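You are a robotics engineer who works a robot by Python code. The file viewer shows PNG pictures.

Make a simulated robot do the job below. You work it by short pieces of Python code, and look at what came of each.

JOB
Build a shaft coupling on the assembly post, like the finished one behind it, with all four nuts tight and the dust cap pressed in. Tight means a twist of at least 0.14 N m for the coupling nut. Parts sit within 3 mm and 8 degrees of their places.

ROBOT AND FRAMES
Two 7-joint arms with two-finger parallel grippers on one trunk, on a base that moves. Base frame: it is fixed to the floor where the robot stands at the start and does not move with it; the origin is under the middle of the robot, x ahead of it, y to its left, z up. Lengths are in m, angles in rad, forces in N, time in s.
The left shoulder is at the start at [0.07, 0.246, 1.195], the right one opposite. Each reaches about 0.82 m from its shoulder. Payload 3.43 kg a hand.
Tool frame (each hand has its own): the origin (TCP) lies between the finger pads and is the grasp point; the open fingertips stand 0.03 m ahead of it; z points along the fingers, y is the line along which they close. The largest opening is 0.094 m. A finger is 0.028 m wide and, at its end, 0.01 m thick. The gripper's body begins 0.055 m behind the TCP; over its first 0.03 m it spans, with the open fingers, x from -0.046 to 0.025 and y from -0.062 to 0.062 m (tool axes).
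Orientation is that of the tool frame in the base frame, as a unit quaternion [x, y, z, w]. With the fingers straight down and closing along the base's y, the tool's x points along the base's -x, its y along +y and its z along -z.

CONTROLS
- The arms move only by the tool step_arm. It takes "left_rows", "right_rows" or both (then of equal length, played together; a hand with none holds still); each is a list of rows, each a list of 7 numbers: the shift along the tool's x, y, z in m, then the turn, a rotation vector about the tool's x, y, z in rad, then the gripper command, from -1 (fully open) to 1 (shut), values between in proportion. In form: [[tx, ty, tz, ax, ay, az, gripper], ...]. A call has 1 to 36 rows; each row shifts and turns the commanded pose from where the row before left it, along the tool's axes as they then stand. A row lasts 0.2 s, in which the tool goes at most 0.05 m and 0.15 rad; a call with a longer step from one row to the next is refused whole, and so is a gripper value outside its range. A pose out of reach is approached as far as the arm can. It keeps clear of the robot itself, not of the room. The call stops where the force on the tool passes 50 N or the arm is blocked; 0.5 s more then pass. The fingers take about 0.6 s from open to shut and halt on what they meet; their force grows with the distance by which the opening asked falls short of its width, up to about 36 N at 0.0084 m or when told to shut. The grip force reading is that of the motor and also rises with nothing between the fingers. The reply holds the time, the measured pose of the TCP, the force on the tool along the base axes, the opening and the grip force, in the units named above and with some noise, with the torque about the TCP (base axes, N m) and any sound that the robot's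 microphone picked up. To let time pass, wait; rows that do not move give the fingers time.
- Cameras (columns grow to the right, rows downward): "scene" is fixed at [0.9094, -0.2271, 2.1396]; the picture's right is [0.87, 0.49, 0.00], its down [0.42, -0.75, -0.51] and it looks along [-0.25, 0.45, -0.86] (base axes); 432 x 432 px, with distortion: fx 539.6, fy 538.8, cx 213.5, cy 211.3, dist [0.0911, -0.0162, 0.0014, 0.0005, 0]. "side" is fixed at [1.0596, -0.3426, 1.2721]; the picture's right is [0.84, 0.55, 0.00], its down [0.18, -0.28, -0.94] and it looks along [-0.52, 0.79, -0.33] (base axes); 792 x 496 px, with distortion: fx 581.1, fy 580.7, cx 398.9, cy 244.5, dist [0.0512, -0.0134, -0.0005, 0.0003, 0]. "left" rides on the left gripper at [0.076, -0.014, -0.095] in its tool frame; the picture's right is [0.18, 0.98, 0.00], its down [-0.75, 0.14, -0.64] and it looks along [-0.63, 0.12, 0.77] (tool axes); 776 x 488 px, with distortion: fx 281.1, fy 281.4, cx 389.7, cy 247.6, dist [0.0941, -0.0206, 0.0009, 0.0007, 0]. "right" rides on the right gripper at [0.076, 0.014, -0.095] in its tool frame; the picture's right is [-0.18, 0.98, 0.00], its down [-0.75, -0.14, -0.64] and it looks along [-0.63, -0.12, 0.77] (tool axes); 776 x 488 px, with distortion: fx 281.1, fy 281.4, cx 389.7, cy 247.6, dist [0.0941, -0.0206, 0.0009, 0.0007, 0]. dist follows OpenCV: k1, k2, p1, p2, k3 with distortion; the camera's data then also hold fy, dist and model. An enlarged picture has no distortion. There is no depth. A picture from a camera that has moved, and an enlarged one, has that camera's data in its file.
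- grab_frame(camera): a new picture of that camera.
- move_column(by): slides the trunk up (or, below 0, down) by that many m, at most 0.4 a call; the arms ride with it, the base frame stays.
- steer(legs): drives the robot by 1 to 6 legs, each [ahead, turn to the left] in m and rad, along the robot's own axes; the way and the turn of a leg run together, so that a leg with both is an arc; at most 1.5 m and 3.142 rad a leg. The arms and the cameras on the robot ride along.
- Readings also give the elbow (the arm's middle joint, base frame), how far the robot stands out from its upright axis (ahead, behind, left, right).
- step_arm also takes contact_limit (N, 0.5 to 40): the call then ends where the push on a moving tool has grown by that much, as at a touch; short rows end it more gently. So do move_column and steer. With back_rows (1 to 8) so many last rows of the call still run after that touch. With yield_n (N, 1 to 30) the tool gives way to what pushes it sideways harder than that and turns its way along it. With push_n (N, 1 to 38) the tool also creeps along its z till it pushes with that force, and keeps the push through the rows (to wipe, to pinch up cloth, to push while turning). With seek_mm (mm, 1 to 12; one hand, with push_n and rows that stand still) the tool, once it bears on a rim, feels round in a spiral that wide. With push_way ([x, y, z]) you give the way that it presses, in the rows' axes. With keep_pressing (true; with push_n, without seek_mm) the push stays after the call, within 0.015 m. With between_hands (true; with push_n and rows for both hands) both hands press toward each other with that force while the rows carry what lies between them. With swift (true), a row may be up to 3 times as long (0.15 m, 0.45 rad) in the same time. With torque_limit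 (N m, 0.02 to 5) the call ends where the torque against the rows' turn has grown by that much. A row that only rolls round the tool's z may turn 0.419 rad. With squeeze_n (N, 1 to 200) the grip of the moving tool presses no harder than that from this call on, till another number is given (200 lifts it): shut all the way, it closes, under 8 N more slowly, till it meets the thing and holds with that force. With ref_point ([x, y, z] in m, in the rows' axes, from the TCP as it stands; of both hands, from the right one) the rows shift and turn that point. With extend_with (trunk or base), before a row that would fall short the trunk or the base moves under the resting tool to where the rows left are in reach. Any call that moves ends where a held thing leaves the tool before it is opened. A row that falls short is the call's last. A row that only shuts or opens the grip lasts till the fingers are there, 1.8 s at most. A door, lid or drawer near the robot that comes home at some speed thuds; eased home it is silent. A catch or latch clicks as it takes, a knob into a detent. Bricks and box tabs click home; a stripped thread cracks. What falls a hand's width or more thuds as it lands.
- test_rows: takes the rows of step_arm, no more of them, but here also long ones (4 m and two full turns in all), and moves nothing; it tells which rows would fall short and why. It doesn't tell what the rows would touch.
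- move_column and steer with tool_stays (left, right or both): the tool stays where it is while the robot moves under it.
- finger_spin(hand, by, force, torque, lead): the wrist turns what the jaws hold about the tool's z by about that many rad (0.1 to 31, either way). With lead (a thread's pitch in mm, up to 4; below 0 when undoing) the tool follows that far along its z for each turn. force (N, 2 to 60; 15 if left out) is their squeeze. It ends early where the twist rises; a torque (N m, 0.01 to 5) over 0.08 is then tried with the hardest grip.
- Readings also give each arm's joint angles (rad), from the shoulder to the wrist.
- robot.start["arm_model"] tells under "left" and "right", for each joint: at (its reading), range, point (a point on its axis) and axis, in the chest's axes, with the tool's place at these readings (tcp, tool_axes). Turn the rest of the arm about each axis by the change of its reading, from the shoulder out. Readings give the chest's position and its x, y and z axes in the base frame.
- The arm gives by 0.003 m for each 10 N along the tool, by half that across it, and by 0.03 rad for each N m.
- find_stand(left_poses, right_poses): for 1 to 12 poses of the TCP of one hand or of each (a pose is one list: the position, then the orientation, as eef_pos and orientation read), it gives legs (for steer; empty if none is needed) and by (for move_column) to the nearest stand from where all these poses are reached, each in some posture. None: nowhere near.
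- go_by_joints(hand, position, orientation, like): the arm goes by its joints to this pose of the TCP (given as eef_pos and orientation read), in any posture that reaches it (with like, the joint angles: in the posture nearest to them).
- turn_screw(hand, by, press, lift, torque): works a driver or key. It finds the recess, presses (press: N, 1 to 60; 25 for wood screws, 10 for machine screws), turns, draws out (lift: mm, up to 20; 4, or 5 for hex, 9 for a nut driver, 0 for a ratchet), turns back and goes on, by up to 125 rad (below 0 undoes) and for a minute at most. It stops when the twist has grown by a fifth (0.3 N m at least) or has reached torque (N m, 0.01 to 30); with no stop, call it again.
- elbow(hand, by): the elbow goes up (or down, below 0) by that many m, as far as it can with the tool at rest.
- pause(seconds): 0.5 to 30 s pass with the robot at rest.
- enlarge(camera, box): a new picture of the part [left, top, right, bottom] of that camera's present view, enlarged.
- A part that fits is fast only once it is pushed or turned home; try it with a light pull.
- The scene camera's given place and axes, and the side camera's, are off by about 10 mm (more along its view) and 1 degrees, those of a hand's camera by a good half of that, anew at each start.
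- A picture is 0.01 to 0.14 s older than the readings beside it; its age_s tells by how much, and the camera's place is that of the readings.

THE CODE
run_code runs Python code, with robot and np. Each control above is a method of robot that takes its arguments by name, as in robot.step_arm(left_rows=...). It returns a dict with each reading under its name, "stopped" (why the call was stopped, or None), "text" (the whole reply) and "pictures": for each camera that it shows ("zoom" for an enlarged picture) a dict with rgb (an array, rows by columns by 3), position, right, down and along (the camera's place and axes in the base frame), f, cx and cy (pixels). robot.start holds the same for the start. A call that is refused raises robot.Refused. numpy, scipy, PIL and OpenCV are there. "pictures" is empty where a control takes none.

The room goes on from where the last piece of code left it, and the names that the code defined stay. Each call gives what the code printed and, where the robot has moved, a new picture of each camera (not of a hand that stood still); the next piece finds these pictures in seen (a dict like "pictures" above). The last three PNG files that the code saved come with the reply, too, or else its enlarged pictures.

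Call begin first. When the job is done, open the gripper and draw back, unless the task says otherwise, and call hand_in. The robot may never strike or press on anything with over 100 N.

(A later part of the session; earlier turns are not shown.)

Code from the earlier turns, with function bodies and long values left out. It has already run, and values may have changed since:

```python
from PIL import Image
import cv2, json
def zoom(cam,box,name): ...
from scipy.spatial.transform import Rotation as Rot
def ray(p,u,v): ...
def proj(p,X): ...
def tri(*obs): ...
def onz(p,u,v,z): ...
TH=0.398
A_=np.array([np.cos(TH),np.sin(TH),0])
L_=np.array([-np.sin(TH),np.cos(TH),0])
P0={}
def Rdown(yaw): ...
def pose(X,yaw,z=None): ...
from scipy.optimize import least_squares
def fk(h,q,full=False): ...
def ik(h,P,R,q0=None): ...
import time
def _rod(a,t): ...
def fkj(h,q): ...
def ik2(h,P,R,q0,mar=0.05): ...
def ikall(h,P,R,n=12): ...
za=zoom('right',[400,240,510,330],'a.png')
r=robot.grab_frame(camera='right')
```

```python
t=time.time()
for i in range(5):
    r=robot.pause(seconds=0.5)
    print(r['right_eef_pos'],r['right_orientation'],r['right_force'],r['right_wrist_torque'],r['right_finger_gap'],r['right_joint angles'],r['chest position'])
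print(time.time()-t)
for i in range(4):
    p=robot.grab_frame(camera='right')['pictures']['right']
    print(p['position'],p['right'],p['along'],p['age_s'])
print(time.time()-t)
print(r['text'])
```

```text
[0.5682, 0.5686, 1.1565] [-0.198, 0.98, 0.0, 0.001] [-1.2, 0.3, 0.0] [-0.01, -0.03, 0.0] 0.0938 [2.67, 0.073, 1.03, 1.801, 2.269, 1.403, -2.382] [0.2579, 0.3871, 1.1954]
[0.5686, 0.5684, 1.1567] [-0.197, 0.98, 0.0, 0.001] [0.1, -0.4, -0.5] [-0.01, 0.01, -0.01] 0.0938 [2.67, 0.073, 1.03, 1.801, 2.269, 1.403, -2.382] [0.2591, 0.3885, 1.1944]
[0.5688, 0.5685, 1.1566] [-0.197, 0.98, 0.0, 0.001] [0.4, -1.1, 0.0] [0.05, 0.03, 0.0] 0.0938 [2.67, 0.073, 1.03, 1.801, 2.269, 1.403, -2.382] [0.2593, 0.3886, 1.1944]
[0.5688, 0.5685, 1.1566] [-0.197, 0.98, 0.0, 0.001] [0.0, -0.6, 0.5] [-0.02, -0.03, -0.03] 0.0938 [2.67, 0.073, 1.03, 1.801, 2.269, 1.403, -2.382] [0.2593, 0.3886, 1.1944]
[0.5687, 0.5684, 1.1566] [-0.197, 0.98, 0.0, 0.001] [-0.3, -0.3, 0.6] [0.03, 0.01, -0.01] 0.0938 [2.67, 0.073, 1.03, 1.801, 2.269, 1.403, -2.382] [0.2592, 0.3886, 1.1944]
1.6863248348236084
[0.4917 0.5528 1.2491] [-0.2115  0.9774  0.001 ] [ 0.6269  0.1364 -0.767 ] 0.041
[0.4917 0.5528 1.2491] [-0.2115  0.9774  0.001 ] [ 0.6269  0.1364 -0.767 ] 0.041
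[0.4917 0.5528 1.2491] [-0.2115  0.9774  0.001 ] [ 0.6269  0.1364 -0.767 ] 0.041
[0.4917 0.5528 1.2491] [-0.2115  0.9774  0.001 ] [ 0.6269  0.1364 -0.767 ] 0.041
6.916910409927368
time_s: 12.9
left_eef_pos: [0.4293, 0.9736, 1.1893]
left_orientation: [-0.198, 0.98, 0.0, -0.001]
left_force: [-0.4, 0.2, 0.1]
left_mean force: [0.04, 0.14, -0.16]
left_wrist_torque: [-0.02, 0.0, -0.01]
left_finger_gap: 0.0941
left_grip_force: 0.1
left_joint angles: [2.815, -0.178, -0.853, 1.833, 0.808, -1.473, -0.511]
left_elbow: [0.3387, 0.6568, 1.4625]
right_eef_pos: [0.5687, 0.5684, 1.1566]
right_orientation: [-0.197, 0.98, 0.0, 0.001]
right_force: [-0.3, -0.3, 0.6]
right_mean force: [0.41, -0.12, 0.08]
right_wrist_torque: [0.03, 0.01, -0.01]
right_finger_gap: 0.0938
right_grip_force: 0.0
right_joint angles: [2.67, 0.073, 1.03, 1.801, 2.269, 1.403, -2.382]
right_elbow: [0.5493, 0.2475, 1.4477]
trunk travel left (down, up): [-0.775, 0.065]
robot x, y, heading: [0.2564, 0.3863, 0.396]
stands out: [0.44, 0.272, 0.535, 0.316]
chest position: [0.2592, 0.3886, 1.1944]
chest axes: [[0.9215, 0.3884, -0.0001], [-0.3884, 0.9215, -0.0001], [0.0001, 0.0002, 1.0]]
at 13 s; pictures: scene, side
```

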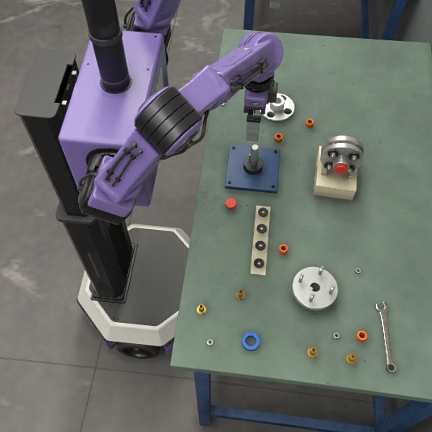

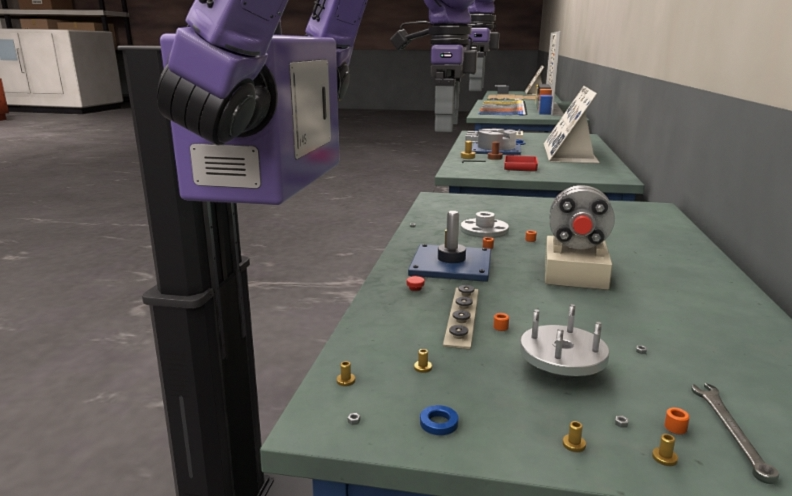

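```python
ST={'r':r};GR={'left':-1.0,'right':-1.0}
def upd(r):
    if 'right_eef_pos' in r: ST['r']=r
    return r
def cur(h):
    r=ST['r'];return np.array(r[h+'_eef_pos']),Rot.from_quat(r[h+'_orientation'])
def yaw_of(R):
    m=R.as_matrix();return np.arctan2(-m[1,0],-m[0,0])
def gcmd(w): return float(np.clip(1-2*w/0.094,-1,1))
def mkrows(P0_,R0,P1,R1,g,v=0.03,w=0.12,n=None,ease=True,drot=None):
    d=np.array(P1)-P0_;rv=(R0.inv()*R1).as_rotvec() if drot is None else np.array(drot)
    if n is None:
        n=int(np.ceil(max(np.linalg.norm(d)/v,np.linalg.norm(rv)/w,1)))
        if ease and n>1:n+=2
    wt=np.ones(n)
    if ease and n>=4: wt[0]=wt[-1]=0.3;wt[1]=wt[-2]=0.7
    wt/=wt.sum();rows=[];R=R0
    for k in wt:
        rows.append([float(x) for x in np.r_[R.inv().apply(d*k),rv*k,g]]);R=R*Rot.from_rotvec(rv*k)
    return rows
def step(h,rows,**kw):
    r=None
    for i in range(0,len(rows),36):
        r=upd(robot.step_arm(**{h+'_rows':rows[i:i+36]},**kw))
        if r['stopped']: print('STOP:',r['stopped']);break
    GR[h]=rows[-1][6]
    return r
def wait(s=0.5): return upd(robot.pause(seconds=s))
def show(h):
    r=ST['r'];P,R=cur(h);z=R.as_matrix()[:,2]
    print(h,P,'yaw %.3f'%yaw_of(R),'tilt',z[:2].round(3),'F',r.get(h+'_mean force',r[h+'_force']),'T',r[h+'_wrist_torque'],'gap',r[h+'_finger_gap'],'gf',r[h+'_grip_force'],'q',r[h+'_joint angles'])
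def goto(h,P,R,g=None,v=0.03,w=0.12,**kw):
    if g is None:g=GR[h]
    if not isinstance(R,Rot):R=Rdown(R)
    P0_,R0=cur(h)
    r=step(h,mkrows(P0_,R0,P,R,g,v,w),**kw)
    return r
def T(a,l,z): return a*A_+l*L_+np.array([0,0,z])
def al(X): return np.array([X@A_,X@L_,X[2]])
tgt=T(0.80,0.2,1.05)
r=goto('right',tgt,TH);show('right');print(tgt);wait(1);show('right')
print(r['text'])
print(r['pictures'].keys())
```

```text
right [0.66   0.4945 1.0502] yaw 0.399 tilt [-0.     0.002] F [-0.2, 0.5, -0.3] T [0.0, 0.02, -0.02] gap 0.0938 gf 0.1 q [2.529, 0.236, 0.75, 1.986, 2.128, 1.105, -2.395]
[0.66   0.4944 1.05  ]
right [0.66   0.4944 1.0503] yaw 0.397 tilt [0.002 0.   ] F [-0.04, -0.02, -0.09] T [0.0, 0.01, 0.02] gap 0.0938 gf 0.1 q [2.529, 0.234, 0.75, 1.986, 2.128, 1.105, -2.395]
time_s: 15.0
left_eef_pos: [0.4294, 0.9736, 1.1893]
left_orientation: [-0.198, 0.98, 0.0, -0.001]
left_force: [0.8, -1.2, -0.5]
left_wrist_torque: [0.01, 0.01, 0.0]
left_finger_gap: 0.0941
left_grip_force: 0.1
left_joint angles: [2.813, -0.178, -0.853, 1.833, 0.806, -1.471, -0.513]
left_elbow: [0.3433, 0.6582, 1.4617]
right_eef_pos: [0.66, 0.4945, 1.0502]
right_orientation: [-0.198, 0.98, 0.001, 0.0]
right_force: [-0.2, 0.5, -0.3]
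right_wrist_torque: [0.0, 0.02, -0.02]
right_finger_gap: 0.0938
right_grip_force: 0.1
right_joint angles: [2.529, 0.236, 0.75, 1.986, 2.128, 1.105, -2.395]
right_elbow: [0.609, 0.2175, 1.4179]
right joints allow a turn about the tool's z of: [5.76, -0.698]
trunk travel left (down, up): [-0.775, 0.065]
robot x, y, heading: [0.2564, 0.3862, 0.396]
stands out: [0.472, 0.272, 0.535, 0.362]
chest position: [0.2586, 0.3888, 1.195]
chest axes: [[0.9215, 0.3884, -0.0002], [-0.3884, 0.9215, -0.0001], [0.0002, 0.0002, 1.0]]
dict_keys([])
at 16 s; pictures: scene, right, side
```

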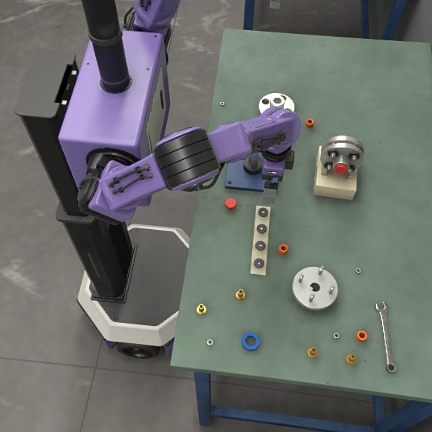

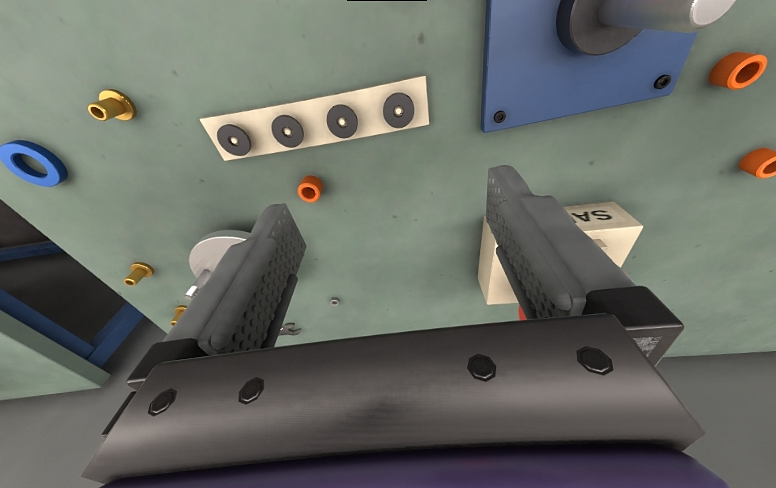

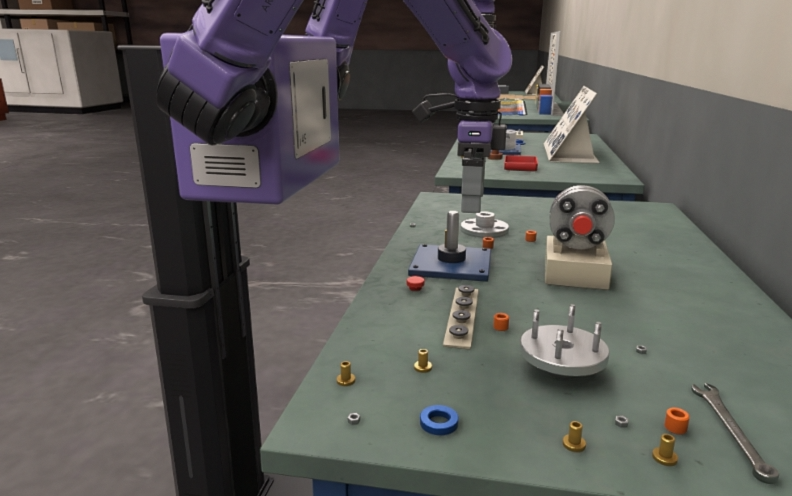

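```python
CAL={'left':np.zeros(6),'right':np.zeros(6)}
def fix(p,c):
    if isinstance(c,str): c=CAL[c]
    M=np.array([p['right'],p['down'],p['along']]).T
    U,_,Vt=np.linalg.svd(M);M=U@Vt
    q=dict(p);q['position']=np.array(p['position'])+M@c[:3]
    M2=M@cv2.Rodrigues(np.array(c[3:6],float))[0];q['right'],q['down'],q['along']=M2.T
    return q
def grab(h): return robot.grab_frame(camera=h)['pictures'][h]
def zoomat(h,X,k=4,full=None):
    if full is None: full=grab(h)
    f=fix(full,h) if h in CAL else full
    u,v=proj(f,X)[0];H,W=full['rgb'].shape[:2];w=W/k/2;hh=H/k/2
    u=np.clip(u,w,W-w);v=np.clip(v,hh,H-hh)
    return robot.enlarge(camera=h,box=[int(round(u-w)),int(round(v-hh)),int(round(u+w)),int(round(v+hh))])['pictures']['zoom']
def Rt(yaw,tx=0,ty=0): return Rdown(yaw)*Rot.from_rotvec([tx,ty,0])
Wc=T(0.795,0.13,0.867)
views=[]
plan=[(T(0.80,0.13,0.96),Rt(TH)),(T(0.79,0.13,0.95),Rt(TH+0.5)),(T(0.78,0.13,0.95),Rt(TH-0.7)),(T(0.79,0.13,0.97),Rt(TH-1.57)),(T(0.80,0.13,0.95),Rt(TH-2.4)),(T(0.80,0.13,0.97),Rt(TH-3.14)),(T(0.80,0.13,0.95),Rt(TH-3.9))]
for P,R in plan:
    goto('right',P,R,w=0.14);wait(1.0);show('right')
    f=grab('right');zs=[zoomat('right',P0[k],4,f) for k in ['w1','w2','w3','w4']]
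    views.append(dict(full=f,z=zs,P=cur('right')[0],R=cur('right')[1]))
def sheet(ims,name,cols=2,scale=0.5):
    ims=[cv2.resize(i,None,fx=scale,fy=scale,interpolation=cv2.INTER_AREA) for i in ims]
    H=max(i.shape[0] for i in ims);W=max(i.shape[1] for i in ims);rows=-(-len(ims)//cols)
    o=np.zeros((rows*H,cols*W,3),np.uint8)
    for k,i in enumerate(ims):o[k//cols*H:k//cols*H+i.shape[0],k%cols*W:k%cols*W+i.shape[1]]=i
    Image.fromarray(o).save(name)
sheet([v['z'][1]['rgb'] for v in views],'a.png',3,0.45)
```

```text
right [0.6875 0.431  0.9596] yaw 0.397 tilt [0.002 0.   ] F [-0.03, 0.17, 0.15] T [-0.01, -0.02, 0.02] gap 0.0938 gf 0.0 q [2.424, 0.295, 0.529, 2.098, 2.002, 0.827, -2.314]
right [0.6778 0.4258 0.9487] yaw 0.900 tilt [-0.003 -0.004] F [-0.12, 0.08, 0.07] T [0.0, 0.03, 0.04] gap 0.0938 gf 0.1 q [2.386, 0.337, 0.555, 2.131, 1.894, 0.843, -2.735]
right [0.6686 0.4209 0.9507] yaw -0.297 tilt [-0.007 -0.003] F [0.04, -0.05, -0.07] T [-0.01, 0.0, 0.01] gap 0.0938 gf 0.0 q [2.484, 0.208, 0.471, 2.169, 2.126, 0.698, -1.606]
right [0.6778 0.4264 0.9699] yaw -1.179 tilt [0.006 0.006] F [0.15, -0.29, 0.05] T [0.0, -0.01, -0.01] gap 0.0938 gf 0.1 q [2.585, 0.096, 0.417, 2.147, 2.409, 0.663, -0.932]
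right [0.6864 0.4309 0.9515] yaw -1.997 tilt [-0.002 -0.004] F [0.18, -0.08, -0.11] T [-0.04, 0.01, 0.03] gap 0.0938 gf 0.1 q [2.515, 0.061, 0.394, 2.094, 2.429, 0.634, -0.131]
right [0.6868 0.4288 0.9678] yaw -2.747 tilt [-0.     0.002] F [0.07, 0.2, 0.08] T [-0.01, 0.0, 0.0] gap 0.0938 gf 0.1 q [2.564, 0.089, 0.403, 2.108, 2.435, 0.679, 0.586]
right [0.6882 0.4316 0.9506] yaw 2.786 tilt [-0.004  0.001] F [0.04, -0.17, 0.22] T [0.0, -0.03, -0.02] gap 0.0938 gf 0.1 q [2.515, 0.066, 0.391, 2.093, 2.429, 0.63, 1.365]
at 37 s; pictures: scene, right, side, a.png
```

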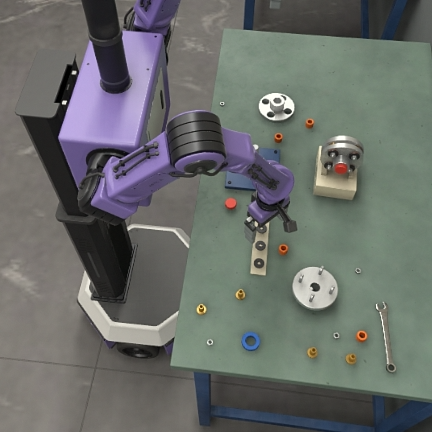

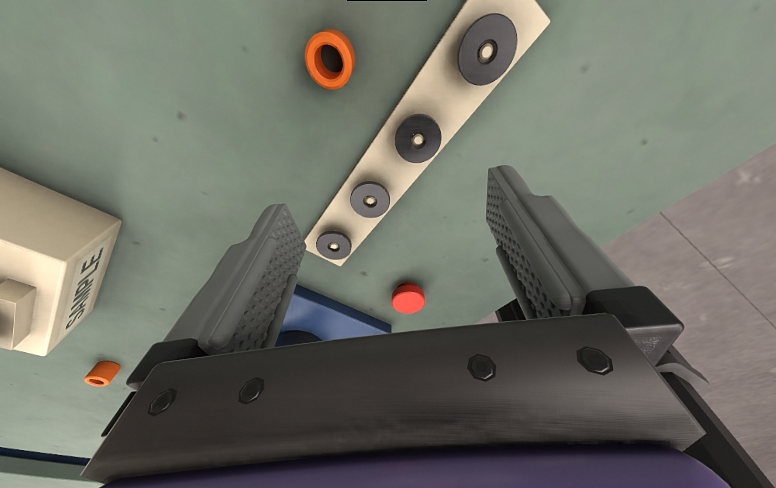

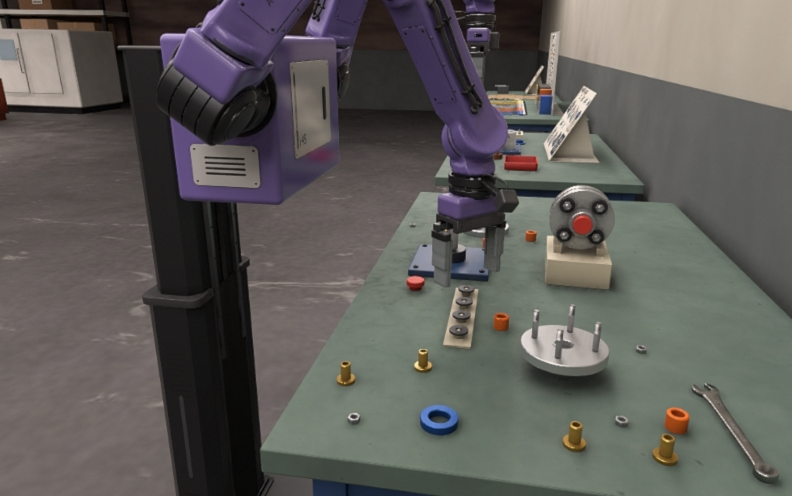

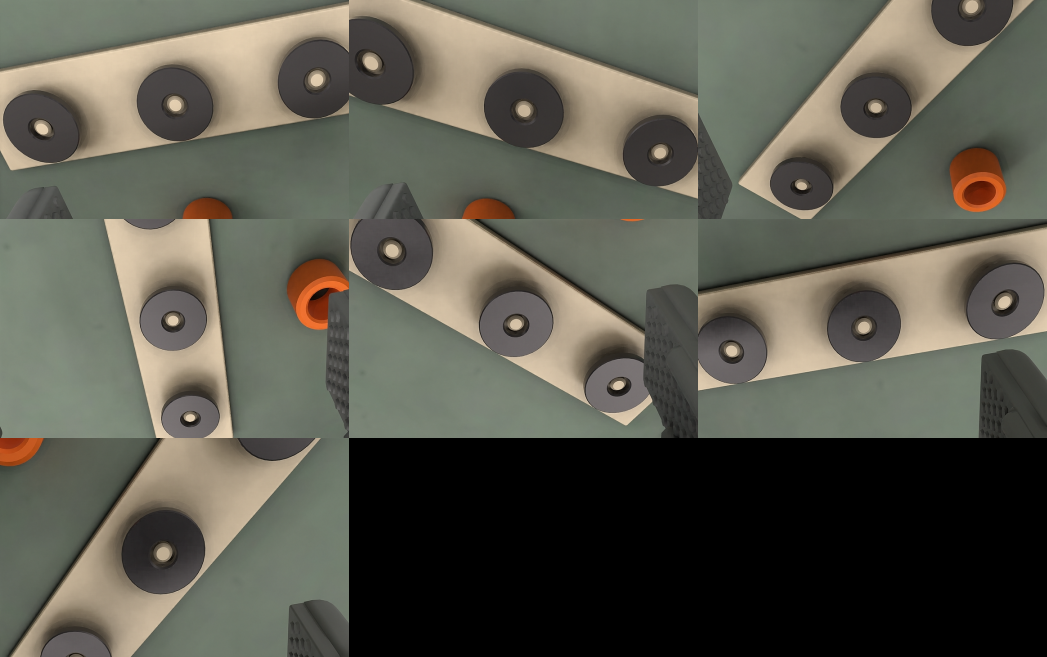

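```python
plan=[(T(0.80,0.13,0.97),Rt(TH-3.14,0.4,0)),(T(0.80,0.13,0.97),Rt(TH-3.14,-0.35,0)),(T(0.80,0.13,0.96),Rt(TH-1.57,0,0.4)),(T(0.80,0.12,0.98),Rt(TH-1.57,0,-0.3)),(T(0.80,0.13,0.96),Rt(TH,0,0.35)),(T(0.80,0.13,1.03),Rt(TH,0,0))]
for P,R in plan:
    goto('right',P,R,w=0.14);wait(1.0);show('right')
    f=grab('right');zs=[zoomat('right',P0[k],4,f) for k in ['w1','w2','w3','w4']]
    views.append(dict(full=f,z=zs,P=cur('right')[0],R=cur('right')[1]))
from scipy import ndimage as ndi
def find_pin(p,X,rad=0.0021):
    u,v=proj(p,X)[0];im=p['rgb'].astype(float)
    d=np.linalg.norm(X-p['position']);rp=p['f']*rad/d
    g=cv2.GaussianBlur(im[...,0],(0,0),1.0)
    best=None
    if not(0<u<im.shape[1] and 0<v<im.shape[0]):return None
    dark=(g<140)
    # bright blob with dark surround
    k1=cv2.GaussianBlur(g,(0,0),rp*0.6);k2=cv2.GaussianBlur(g,(0,0),rp*2.2);resp=k1-k2
    yy,xx=np.mgrid[:g.shape[0],:g.shape[1]];resp[np.hypot(xx-u,yy-v)>rp*5]=-1e9
    y,x=np.unravel_index(resp.argmax(),resp.shape)
    if resp[y,x]<25:return None
    top=np.median(g[max(y-2,0):y+3,max(x-2,0):x+3])
    lab,n=ndi.label(g>top*0.86);m=lab==lab[y,x]
    if lab[y,x]==0 or m.sum()>np.pi*rp*rp*3.5 or m.sum()<np.pi*rp*rp*.3:return None
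    cy,cx=ndi.center_of_mass(m);return cx,cy,m.sum()/(np.pi*rp*rp)
obs=[]
for i,v in enumerate(views):
    for j,k in enumerate(['w1','w2','w3','w4']):
        o=find_pin(v['z'][j],P0[k])
        if o:obs.append((v['z'][j],j,o[0],o[1],i,o[2]))
print(len(obs))
def calib(obs,X0,c0=np.zeros(6)):
    def f(x):
        return np.concatenate([(proj(fix(p,x[:6]),x[6+3*j:9+3*j])[0]-[u,v])/p['f']*np.linalg.norm(x[6+3*j:9+3*j]-p['position'])*1000 for p,j,u,v,*_ in obs])
    s=least_squares(f,np.r_[c0,np.ravel(X0)],loss='soft_l1',f_scale=0.2,x_scale=0.01)
    cov=np.linalg.inv(s.jac.T@s.jac)*np.median(s.fun**2)*2.2
    return s.x[:6],s.x[6:].reshape(-1,3),s.fun.reshape(-1,2),np.sqrt(np.diag(cov))
c,Xw,res,sd_=calib(obs,[P0[k] for k in ['w1','w2','w3','w4']])
print(c,sd_[:9]*1000);print(Xw,[al(x) for x in Xw])
for o,e in zip(obs,res):print(o[4],o[1],round(o[5],2),e.round(2),end=' | ')
```

```text
right [0.6856 0.4284 0.9694] yaw -2.744 tilt [-0.149  0.36 ] F [-0.3, 0.15, 0.02] T [0.01, 0.03, 0.0] gap 0.0938 gf 0.0 q [2.416, 0.642, 0.473, 2.175, 2.185, 0.627, 0.541]
right [0.6885 0.4301 0.9697] yaw -2.743 tilt [ 0.134 -0.313] F [0.2, 0.06, -0.06] T [0.01, 0.02, -0.03] gap 0.0938 gf 0.0 q [2.499, -0.065, 0.517, 1.995, 2.107, 1.033, 0.796]
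right [0.6865 0.4286 0.9624] yaw -1.173 tilt [-0.152  0.36 ] F [-0.01, 0.06, 0.2] T [0.04, 0.0, 0.03] gap 0.0938 gf 0.0 q [2.288, 0.761, 0.595, 2.164, 1.929, 0.73, -0.904]
right [0.6912 0.422  0.9782] yaw -1.174 tilt [ 0.113 -0.277] F [0.08, 0.06, 0.19] T [0.01, -0.03, 0.0] gap 0.0938 gf 0.2 q [2.429, 0.159, 0.604, 2.03, 1.855, 1.166, -0.717]
right [0.6861 0.4304 0.9604] yaw 0.404 tilt [-0.313 -0.139] F [-0.17, 0.09, -0.09] T [0.02, -0.05, 0.0] gap 0.0938 gf 0.2 q [2.131, 0.459, 0.754, 1.841, 1.92, 1.388, -2.658]
right [0.6896 0.4289 1.0312] yaw 0.392 tilt [-0.002  0.002] F [-0.05, -0.13, -0.11] T [0.01, -0.02, -0.01] gap 0.0938 gf 0.0 q [2.421, 0.562, 0.761, 2.107, 1.768, 1.234, -2.374]
48
[ 0.0012 -0.0028  0.0055 -0.0033  0.0022 -0.0058] [0.7857 1.0271 1.2136 4.7017 3.8963 2.734  0.3361 0.6792 1.0395]
[[0.7116 0.3605 0.8669]
 [0.6917 0.4078 0.867 ]
 [0.6718 0.4551 0.867 ]
 [0.6517 0.5024 0.867 ]] [array([0.7957, 0.0565, 0.8669]), array([0.7957, 0.1078, 0.867 ]), array([0.7957, 0.1591, 0.867 ]), array([0.7955, 0.2106, 0.867 ])]
0 0 1.23 [0.58 1.  ] | 0 1 1.18 [0.59 1.07] | 0 2 1.25 [0.79 1.12] | 0 3 1.53 [1.35 0.96] | 1 0 1.49 [0.17 1.06] | 1 1 1.17 [0.04 1.06] | 1 2 1.02 [0.05 1.16] | 2 0 0.84 [-0.27 -0.28] | 2 1 0.95 [-0.31 -0.07] | 2 2 1.27 [-0.2   0.04] | 2 3 2.04 [ 0.07 -0.36] | 3 0 0.84 [-0.09  0.47] | 3 1 1.03 [-0.16  0.56] | 3 2 1.44 [-0.25  0.55] | 4 0 0.95 [0.38 0.21] | 4 1 1.04 [0.22 0.14] | 4 2 1.25 [0.13 0.15] | 4 3 1.81 [-0.03  0.33] | 5 0 1.41 [ 0.05 -0.15] | 5 1 1.19 [ 0.04 -0.27] | 5 2 1.11 [ 0.08 -0.4 ] | 5 3 1.18 [ 0.24 -0.4 ] | 6 0 2.05 [ 1.7  -1.32] | 6 1 1.25 [ 0.98 -0.66] | 6 2 0.93 [ 0.67 -0.44] | 6 3 0.81 [ 0.69 -0.32] | 7 0 1.95 [0.08 0.13] | 7 1 1.35 [-0.16 -0.05] | 7 2 1.06 [-0.27 -0.19] | 7 3 0.97 [-0.29 -0.18] | 8 0 1.15 [-0.16  0.16] | 8 1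 1.11 [-0.23  0.05] | 8 2 1.21 [-0.18 -0.02] | 8 3 1.51 [0.01 0.05] | 9 0 1.0 [-0.89 -0.25] | 9 1 1.04 [-0.74 -0.03] | 9 2 1.18 [-0.66  0.1 ] | 9 3 1.58 [-0.86 -0.02] | 10 0 0.8 [ 0.1 -0.8] | 10 1 1.21 [-0.06 -0.93] | 10 2 2.1 [-0.28 -1.38] | 11 0 1.15 [-0.07 -1.34] | 11 1 1.07 [ 0.03 -1.21] | 11 2 1.15 [ 0.34 -1.17] | 12 0 1.34 [0.23 0.1 ] | 12 1 1.32 [-0.09  0.22] | 12 2 1.4 [-0.26  0.33] | 12 3 1.61 [-0.2   0.18] |
at 58 s; pictures: scene, right, side, 123_zoom.png, 124_zoom.png, 125_zoom.png
```

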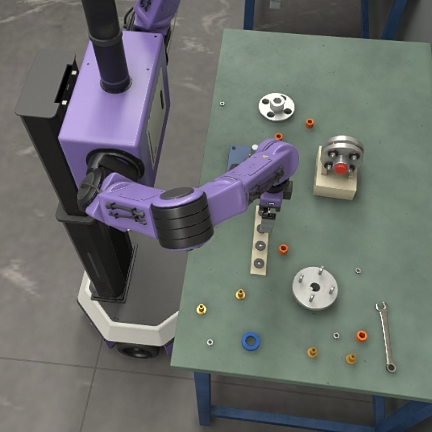

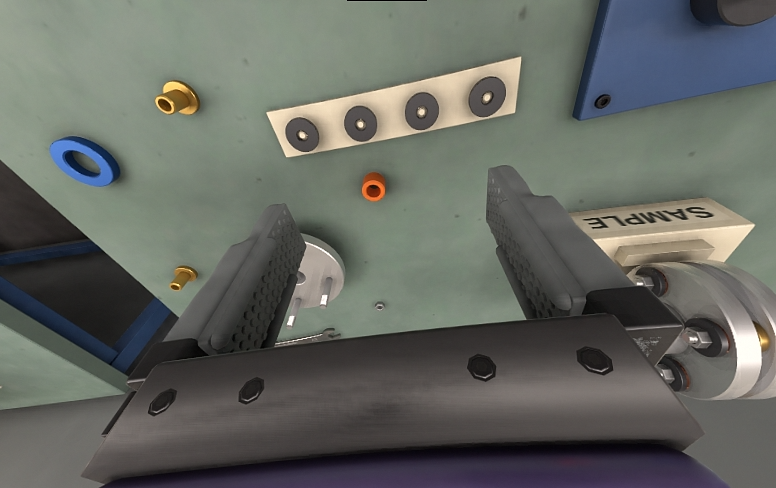

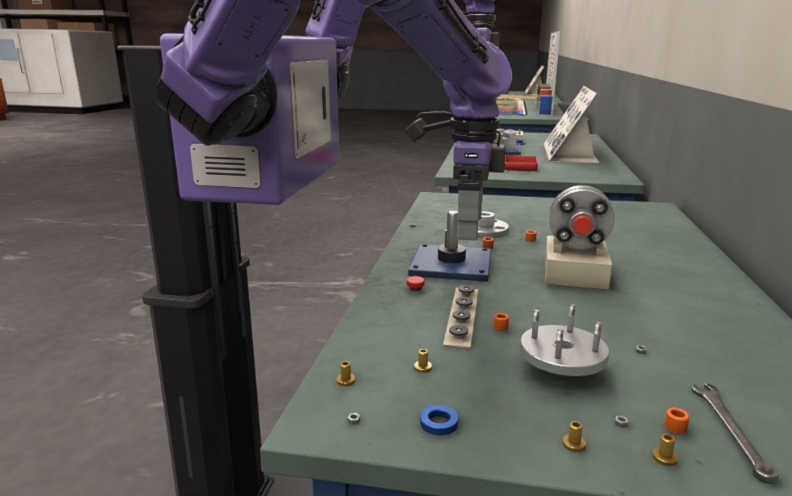

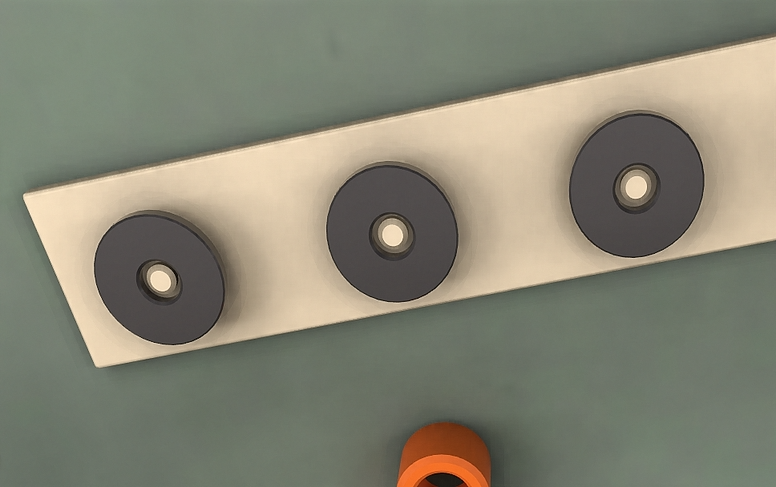

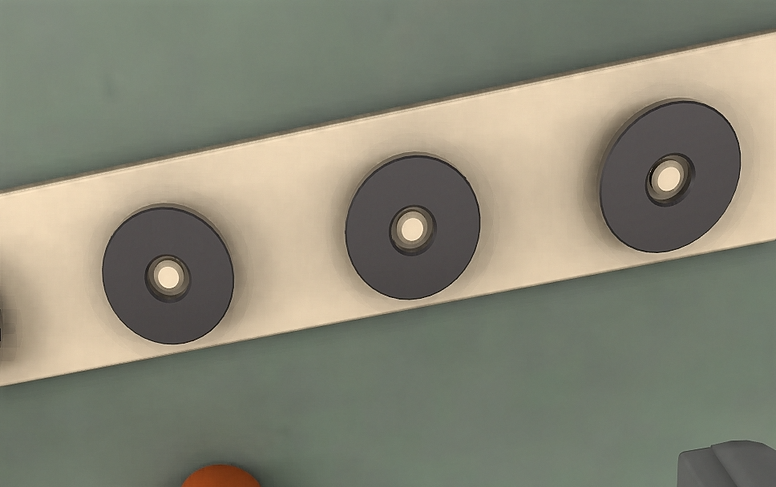

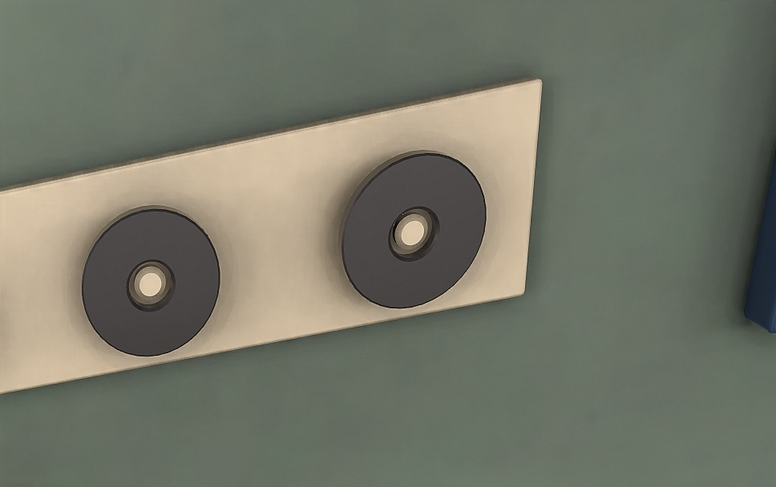

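```python
CAL['right']=c
def cam_in_tool(p,P,R):
    q=dict(p);q['position']=R.inv().apply(np.array(p['position'])-P)
    for k in ['right','down','along']:q[k]=R.inv().apply(p[k])
    return q
qs=[cam_in_tool(v['full'],v['P'],v['R']) for v in views]
NOM={}
NOM['right']={k:np.mean([q[k] for q in qs],0) for k in ['position','right','down','along']}
print(NOM['right'],np.std([q['position'] for q in qs],0),np.std([q['along'] for q in qs],0))
def toolcam(p,h):
    q=dict(p);q.update(NOM[h]);return fix(q,h)
print({k:toolcam(views[0]['full'],'right')[k] for k in NOM['right']})
def grip(h,w=None,g=None,n=1,**kw):
    if g is None:g=gcmd(w)
    return step(h,[[0,0,0,0,0,0,g]]*n,**kw)
def draw(p,X,col=(255,255,0),img=None,closed=False,dots=False):
    img=p['rgb'].copy() if img is None else img
    uv=proj(p,X)
    if dots:
        for u,v in uv:cv2.circle(img,(int(round(u*16)),int(round(v*16))),24,col,-1,cv2.LINE_AA,4)
    else: cv2.polylines(img,[np.round(uv*16).astype(np.int32)],closed,col,1,cv2.LINE_AA,4)
    return img
FV=[]
for w,box in [(0.06,[280,140,500,280]),(0.02,[320,150,460,240]),(0.0,[320,150,460,240])]:
    grip('right',w);wait(0.5);gp=ST['r']['right_finger_gap'];show('right')
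    p=robot.enlarge(camera='right',box=box)['pictures']['zoom'];FV.append((gp,p))
for (gp,p),nm in zip(FV,'abc'):
    q=toolcam(p,'right');img=p['rgb'].copy()
    for s in [-1,1]:
        draw(q,np.array([[0.014,s*gp/2,0],[0.014,s*gp/2,0.03],[-0.014,s*gp/2,0.03],[-0.014,s*gp/2,0]]),img=img)
    Image.fromarray(img).save(nm+'.png')
```

```text
{'position': array([ 0.0766,  0.0143, -0.0934]), 'right': array([-0.1837,  0.983 ,  0.0001]), 'down': array([-0.7534, -0.1407, -0.6423]), 'along': array([-0.6314, -0.1181,  0.7664])} [0.0009 0.0011 0.0008] [0.001  0.0014 0.0008]
{'position': array([ 0.075 ,  0.0152, -0.0874]), 'right': array([-0.178 ,  0.984 ,  0.0021]), 'down': array([-0.7524, -0.1347, -0.6448]), 'along': array([-0.6342, -0.1164,  0.7643])}
right [0.6897 0.429  1.0311] yaw 0.392 tilt [0. 0.] F [0.14, 0.32, 0.03] T [-0.01, -0.02, -0.01] gap 0.0598 gf 0.1 q [2.421, 0.562, 0.761, 2.107, 1.768, 1.234, -2.375]
right [0.6898 0.4291 1.0309] yaw 0.392 tilt [0. 0.] F [-0.13, 0.05, 0.07] T [0.03, 0.01, 0.02] gap 0.02 gf 0.0 q [2.419, 0.56, 0.761, 2.105, 1.768, 1.234, -2.375]
right [0.6889 0.4291 1.0281] yaw 0.392 tilt [0. 0.] F [-0.29, -0.19, -0.12] T [-0.01, 0.0, 0.04] gap 0.0 gf 28.4 q [2.421, 0.564, 0.759, 2.105, 1.768, 1.234, -2.377]
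at 62 s; pictures: scene, right, side, a.png, b.png, c.png
```

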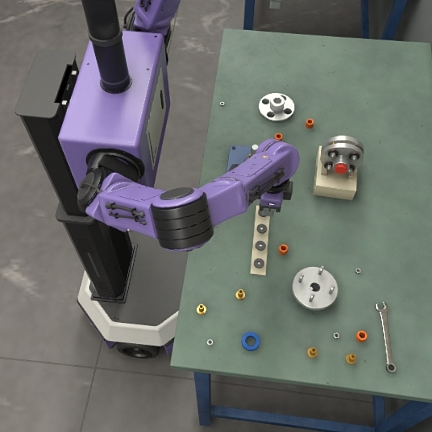

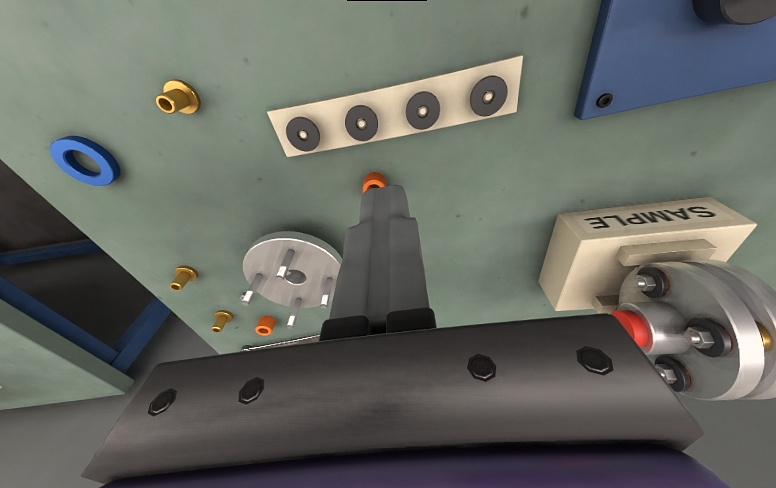

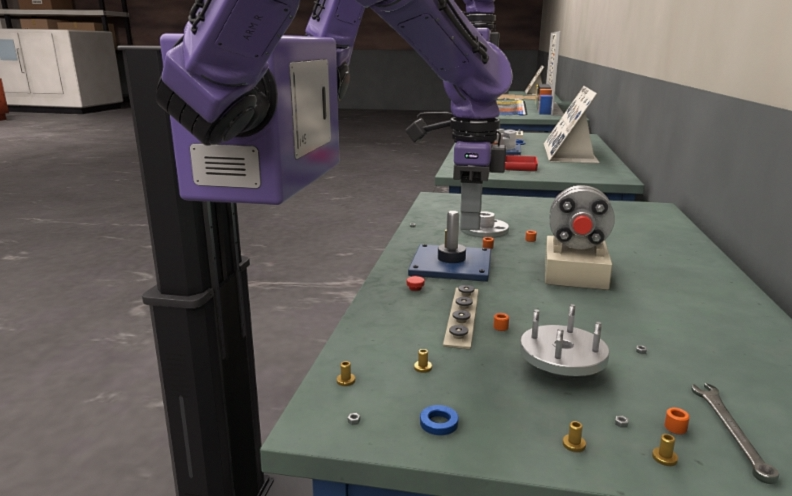

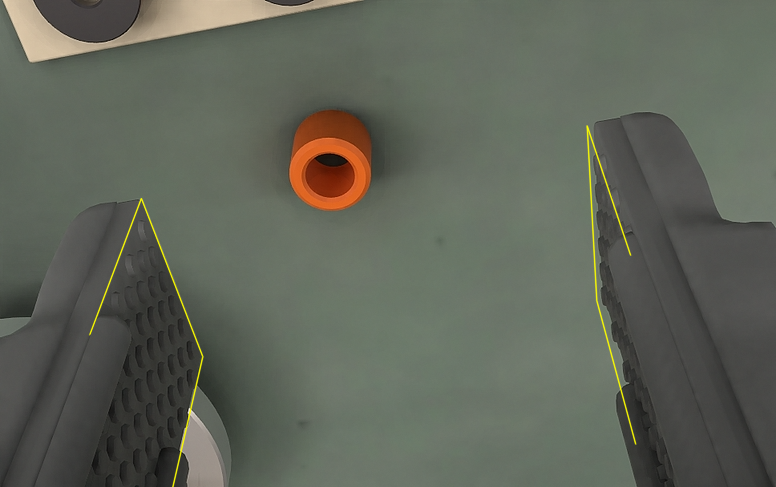

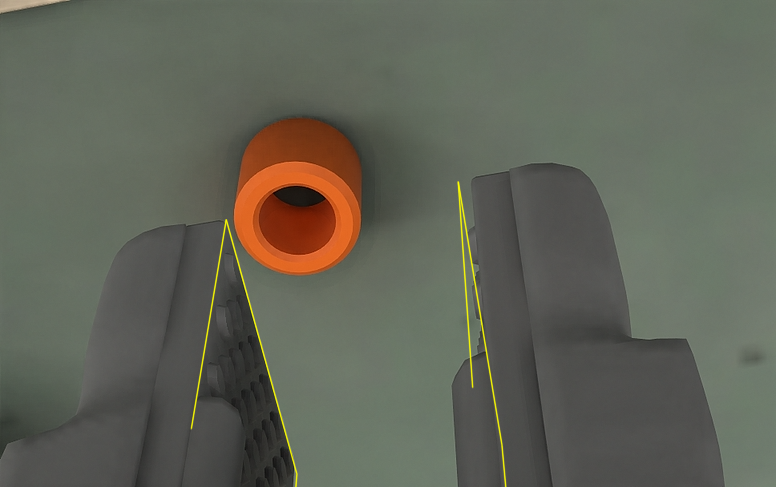

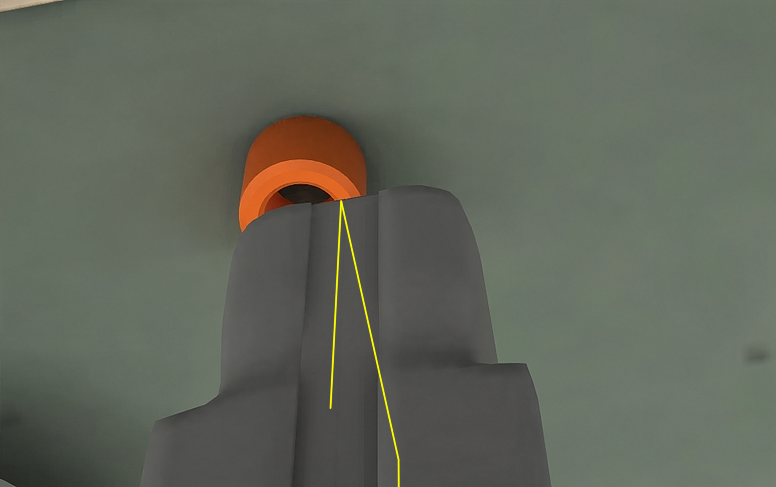

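```python
for gp,p in FV:print(gp,p['position'],p['along'],p['right'])
for q in qs:print(q['position'],q['along'])
obs2=[]
for p,j,u,v,i,s in obs:
    V=views[i];M=np.array([p['right'],p['down'],p['along']]).T;N=np.array([NOM['right'][k] for k in ['right','down','along']]).T
    Rtool=M@N.T
    q=dict(p);q['position']=V['P']+Rtool@NOM['right']['position'];obs2.append((q,j,u,v,i,s))
c2,Xw2,res2,sd2=calib(obs2,Xw)
print(c2,sd2[:9]*1000,Xw2,np.sqrt((res2**2).mean()),np.sqrt((res**2).mean()))
for i in range(6):
    r=wait(0.5);p=grab('right');print(r['right_eef_pos'],p['position'],r['chest position'],r['right_joint angles'])
```

```text
0.0598 [0.6118 0.4148 1.1236] [ 0.6263  0.133  -0.7681] [-0.207   0.9783  0.0007]
0.02 [0.6119 0.4149 1.1234] [ 0.6262  0.1329 -0.7682] [-0.2069  0.9783  0.0006]
0.0 [0.6137 0.413  1.1221] [ 0.6261  0.1335 -0.7683] [-0.2069  0.9784  0.0013]
[ 0.0769  0.0139 -0.0923] [-0.6301 -0.1161  0.7678]
[ 0.0766  0.015  -0.0943] [-0.6311 -0.1193  0.7665]
[ 0.077   0.0155 -0.0941] [-0.6314 -0.1184  0.7664]
[ 0.0782  0.0146 -0.0929] [-0.632  -0.1192  0.7657]
[ 0.0764  0.0136 -0.0928] [-0.629  -0.1193  0.7682]
[ 0.0766  0.0125 -0.0943] [-0.6329 -0.1174  0.7653]
[ 0.0752  0.0142 -0.0929] [-0.631  -0.12    0.7665]
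[ 0.0763  0.0136 -0.0936] [-0.6315 -0.1177  0.7663]
[ 0.0764  0.0132 -0.0948] [-0.6321 -0.1181  0.7659]
[ 0.0776  0.015  -0.0927] [-0.6325 -0.1162  0.7658]
[ 0.0764  0.0139 -0.094 ] [-0.6318 -0.1154  0.7665]
[ 0.0748  0.0142 -0.0934] [-0.6317 -0.1193  0.7659]
[ 0.0776  0.0169 -0.0923] [-0.6308 -0.1183  0.7668]
[ 0.      0.0013  0.0045  0.0139  0.0075 -0.0047] [1.667  1.0926 1.7417 5.2459 8.2286 5.1213 0.6427 0.9275 1.2843] [[0.7123 0.359  0.8663]
 [0.6922 0.4066 0.8665]
 [0.6721 0.4543 0.8664]
 [0.6521 0.5021 0.8666]] 0.5988554489374497 0.579344247714963
[0.6888, 0.4291, 1.0281] [0.6137 0.413  1.122 ] [0.2583, 0.3886, 1.1958] [2.421, 0.564, 0.759, 2.105, 1.768, 1.234, -2.377]
[0.6888, 0.4292, 1.0281] [0.6137 0.413  1.122 ] [0.2583, 0.3886, 1.1958] [2.421, 0.564, 0.759, 2.105, 1.768, 1.234, -2.377]
[0.6888, 0.4291, 1.0281] [0.6137 0.413  1.122 ] [0.2583, 0.3886, 1.1958] [2.421, 0.564, 0.759, 2.105, 1.768, 1.234, -2.377]
[0.6888, 0.4291, 1.0281] [0.6137 0.413  1.122 ] [0.2583, 0.3886, 1.1958] [2.421, 0.564, 0.759, 2.105, 1.768, 1.234, -2.377]
[0.6888, 0.4291, 1.0281] [0.6137 0.413  1.122 ] [0.2583, 0.3885, 1.1958] [2.421, 0.564, 0.759, 2.105, 1.768, 1.234, -2.377]
[0.6888, 0.4291, 1.0281] [0.6137 0.413  1.122 ] [0.2583, 0.3885, 1.1958] [2.421, 0.564, 0.759, 2.105, 1.768, 1.234, -2.377]
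at 65 s; pictures: scene, side
```

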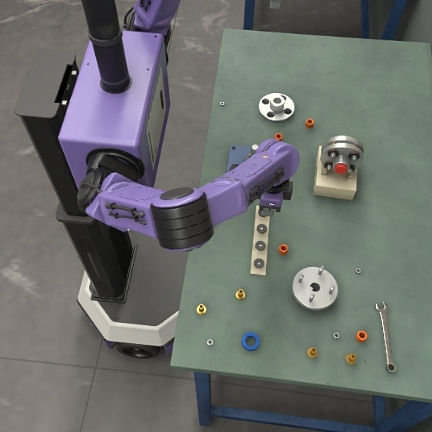

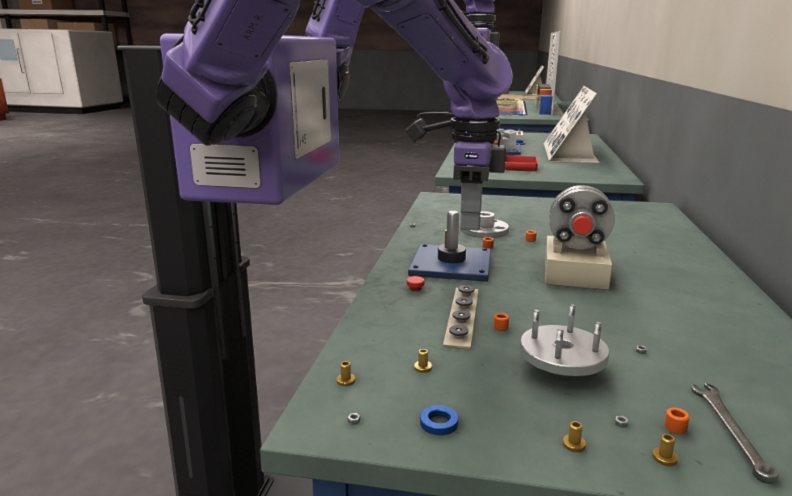

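```python
NOM['right']['position']=np.array([0.0762,0.0142,-0.0945])*0+NOM['right']['position']
ZT=0.850
def rectify(p,c0,half=0.2,res=0.0005,z=ZT):
    n=int(2*half/res);g=(np.arange(n)-n/2+0.5)*res
    aa,ll=np.meshgrid(c0[0]-g,c0[1]-g,indexing='ij')
    X=aa[...,None]*A_+ll[...,None]*L_+[0,0,z]
    uv=proj(p,X.reshape(-1,3)).reshape(n,n,2).astype(np.float32)
    dep=(X-p['position'])@p['along'];rad=np.linalg.norm(X-p['position'],axis=2)
    uv[dep<0.5*rad]=-100
    return cv2.remap(p['rgb'],uv[...,0],uv[...,1],cv2.INTER_CUBIC),X,uv
def specks(p,c0,half=0.22):
    im,X,uv=rectify(p,c0,half);f=im.astype(float)
    fs=cv2.GaussianBlur(f,(0,0),1.5)
    green=(fs[...,1]>fs[...,0]*1.05)&(fs[...,1]>fs[...,2]*1.05)&(fs[...,1]>50)
    green=ndi.binary_erosion(green,iterations=16)
    g=np.log(f[...,1]+5);d=cv2.GaussianBlur(g,(0,0),7)-cv2.GaussianBlur(g,(0,0),2.5)
    mx=(d==ndi.maximum_filter(d,15))&(d>0.03)&green;out=[]
    for y,x in zip(*np.nonzero(mx)):
        w=np.clip(d[y-7:y+8,x-7:x+8]-0.4*d[y,x],0,None)
        if w.shape!=(15,15):continue
        cy,cx=ndi.center_of_mass(w);Xp=np.array([ndi.map_coordinates(X[...,k],[[y-7+cy],[x-7+cx]],order=1)[0] for k in range(3)])
        if np.linalg.norm(Xp-p['position'])<0.32:out.append((Xp,proj(p,Xp)[0]))
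    return out
def avgcam(p,V,h):
    M=np.array([p['right'],p['down'],p['along']]).T;N=np.array([NOM[h][k] for k in ['right','down','along']]).T
    q=dict(p);q['position']=0.5*(V['P']+M@N.T@NOM[h]['position']+p['position']);return q
cl=[]
for i,V in enumerate(views):
    for Xp,uv in specks(fix(avgcam(V['full'],V,'right'),'right'),(0.8,0.13)):
        for C in cl:
            if np.linalg.norm(C['X']-Xp)<0.005: C['o'].append((i,uv));break
        else: cl.append(dict(X=Xp,o=[(i,uv)]))
cl=[C for C in cl if len(C['o'])>=3];print(len(cl),[len(C['o']) for C in cl])
fobs=[(FV[0][1],FV[0][0],-1,117,202),(FV[0][1],FV[0][0],1,620,116),(FV[1][1],FV[1][0],-1,185,224),(FV[1][1],FV[1][0],1,510,168),(FV[2][1],FV[2][0],-1,311,203),(FV[2][1],FV[2][0],1,379,191)]
def bundle(h,views,obs,Xw,cl,fobs,c0):
    nv=len(views);nw=len(Xw);ns=len(cl)
    ob=[(avgcam(p,views[i],h),j,u,v,i) for p,j,u,v,i,s in obs];fu=[avgcam(V['full'],V,h) for V in views]
    byv=[[(k,uv) for k,C in enumerate(cl) for ii,uv in C['o'] if ii==i] for i in range(nv)]
    def un(x):
        return x[:6],x[6:9],x[9],x[10:10+3*nw].reshape(-1,3),x[10+3*nw:10+3*nw+2*ns].reshape(-1,2),x[10+3*nw+2*ns:].reshape(-1,6)
    def f(x):
        c,fg,zt,W,S,E=un(x);out=[(E/[.0005,.0005,.0005,.001,.001,.001]).ravel()]
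        for p,j,u,v,i in ob: out.append((proj(fix(p,c+E[i]),W[j])[0]-[u,v])/p['f']*0.2/0.00008)
        for i in range(nv):
            if byv[i]:
                X=np.array([[*S[k],zt] for k,_ in byv[i]]);out.append(((proj(fix(fu[i],c+E[i]),X)-np.array([uv for _,uv in byv[i]]))/0.4).ravel())
        for p,gp,s,u,v in fobs:
            q=dict(p);q.update(NOM[h]);out.append((proj(fix(q,c),[fg[0],s*(gp/2+fg[1]),fg[2]])[0]-[u,v])/p['f']*0.13/0.0001)
        return np.concatenate(out)
    x0=np.r_[c0,0.014,0.003,0.03,ZT,Xw.ravel(),np.ravel([C['X'][:2] for C in cl]),np.zeros(6*nv)]
    s=least_squares(f,x0,loss='soft_l1',x_scale=0.001,max_nfev=30)
    sd=np.sqrt(np.diag(np.linalg.inv(s.jac.T@s.jac)))
    print('rms',np.sqrt(np.mean(s.fun**2)),'E rms',np.sqrt(np.mean(s.fun[:6*nv]**2)),'finger',s.fun[-2*len(fobs):].round(1),'sd',sd[:10]*1000)
    return un(s.x)
c3,fg,zt,W3,S3,E3=bundle('right',views,obs,Xw,cl,fobs,c)
print(c3*1000,fg*1000,zt,W3)
```

```text
14 [4, 4, 7, 7, 3, 6, 4, 3, 6, 7, 5, 7, 3, 7]
rms 0.6536256534516622 E rms 0.6445734686343592 finger [-1.1 -0.2 -0.3  0.5  5.  -0.9 -6.1  1.7 -2.8  0.1  3.  -0.5] sd [0.2219 0.5367 1.2805 0.7579 1.3019 1.4335 0.8103 0.2749 1.3854 1.434 ]
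[-0.1583 -1.6978  4.5692  0.7198  5.0821  1.2386] [15.8616  3.1573 26.5615] 0.8501866948614091 [[0.7116 0.3593 0.8663]
 [0.6918 0.4071 0.8663]
 [0.672  0.4548 0.8663]
 [0.6522 0.5026 0.8663]]
at 65 s; pictures: none, as the robot has not moved
```

```python
grip('right',g=-1);wait(0.5);gp=ST['r']['right_finger_gap'];print(gp)
pa=robot.enlarge(camera='right',box=[230,180,330,240])['pictures']['zoom'];pb=robot.enlarge(camera='right',box=[460,140,560,200])['pictures']['zoom']
sheet([pa['rgb'],pb['rgb']],'a.png',1,1.0)
c3,fg,zt,W3,S3,E3=bundle('right',views,obs,Xw,cl,fobs[:4],c)
print(c3*1000,fg*1000,zt,W3)
```

```text
0.0939
rms 0.38487817619849524 E rms 0.5487940636044053 finger [-0.2 -0.5 -0.3  0.2 -0.1 -0.2  0.2  0.4] sd [0.199  0.519  1.0602 0.7551 1.2562 1.3741 0.6142 0.1305 1.1147 1.2087]
[ 0.1173 -1.7877  3.3805  0.6388  4.8179  1.3593] [14.7513  4.1688 29.3968] 0.8490389865253479 [[0.712  0.3587 0.8653]
 [0.6919 0.4069 0.8653]
 [0.6719 0.4551 0.8653]
 [0.6519 0.5033 0.8653]]
at 66 s; pictures: scene, right, side, a.png
```

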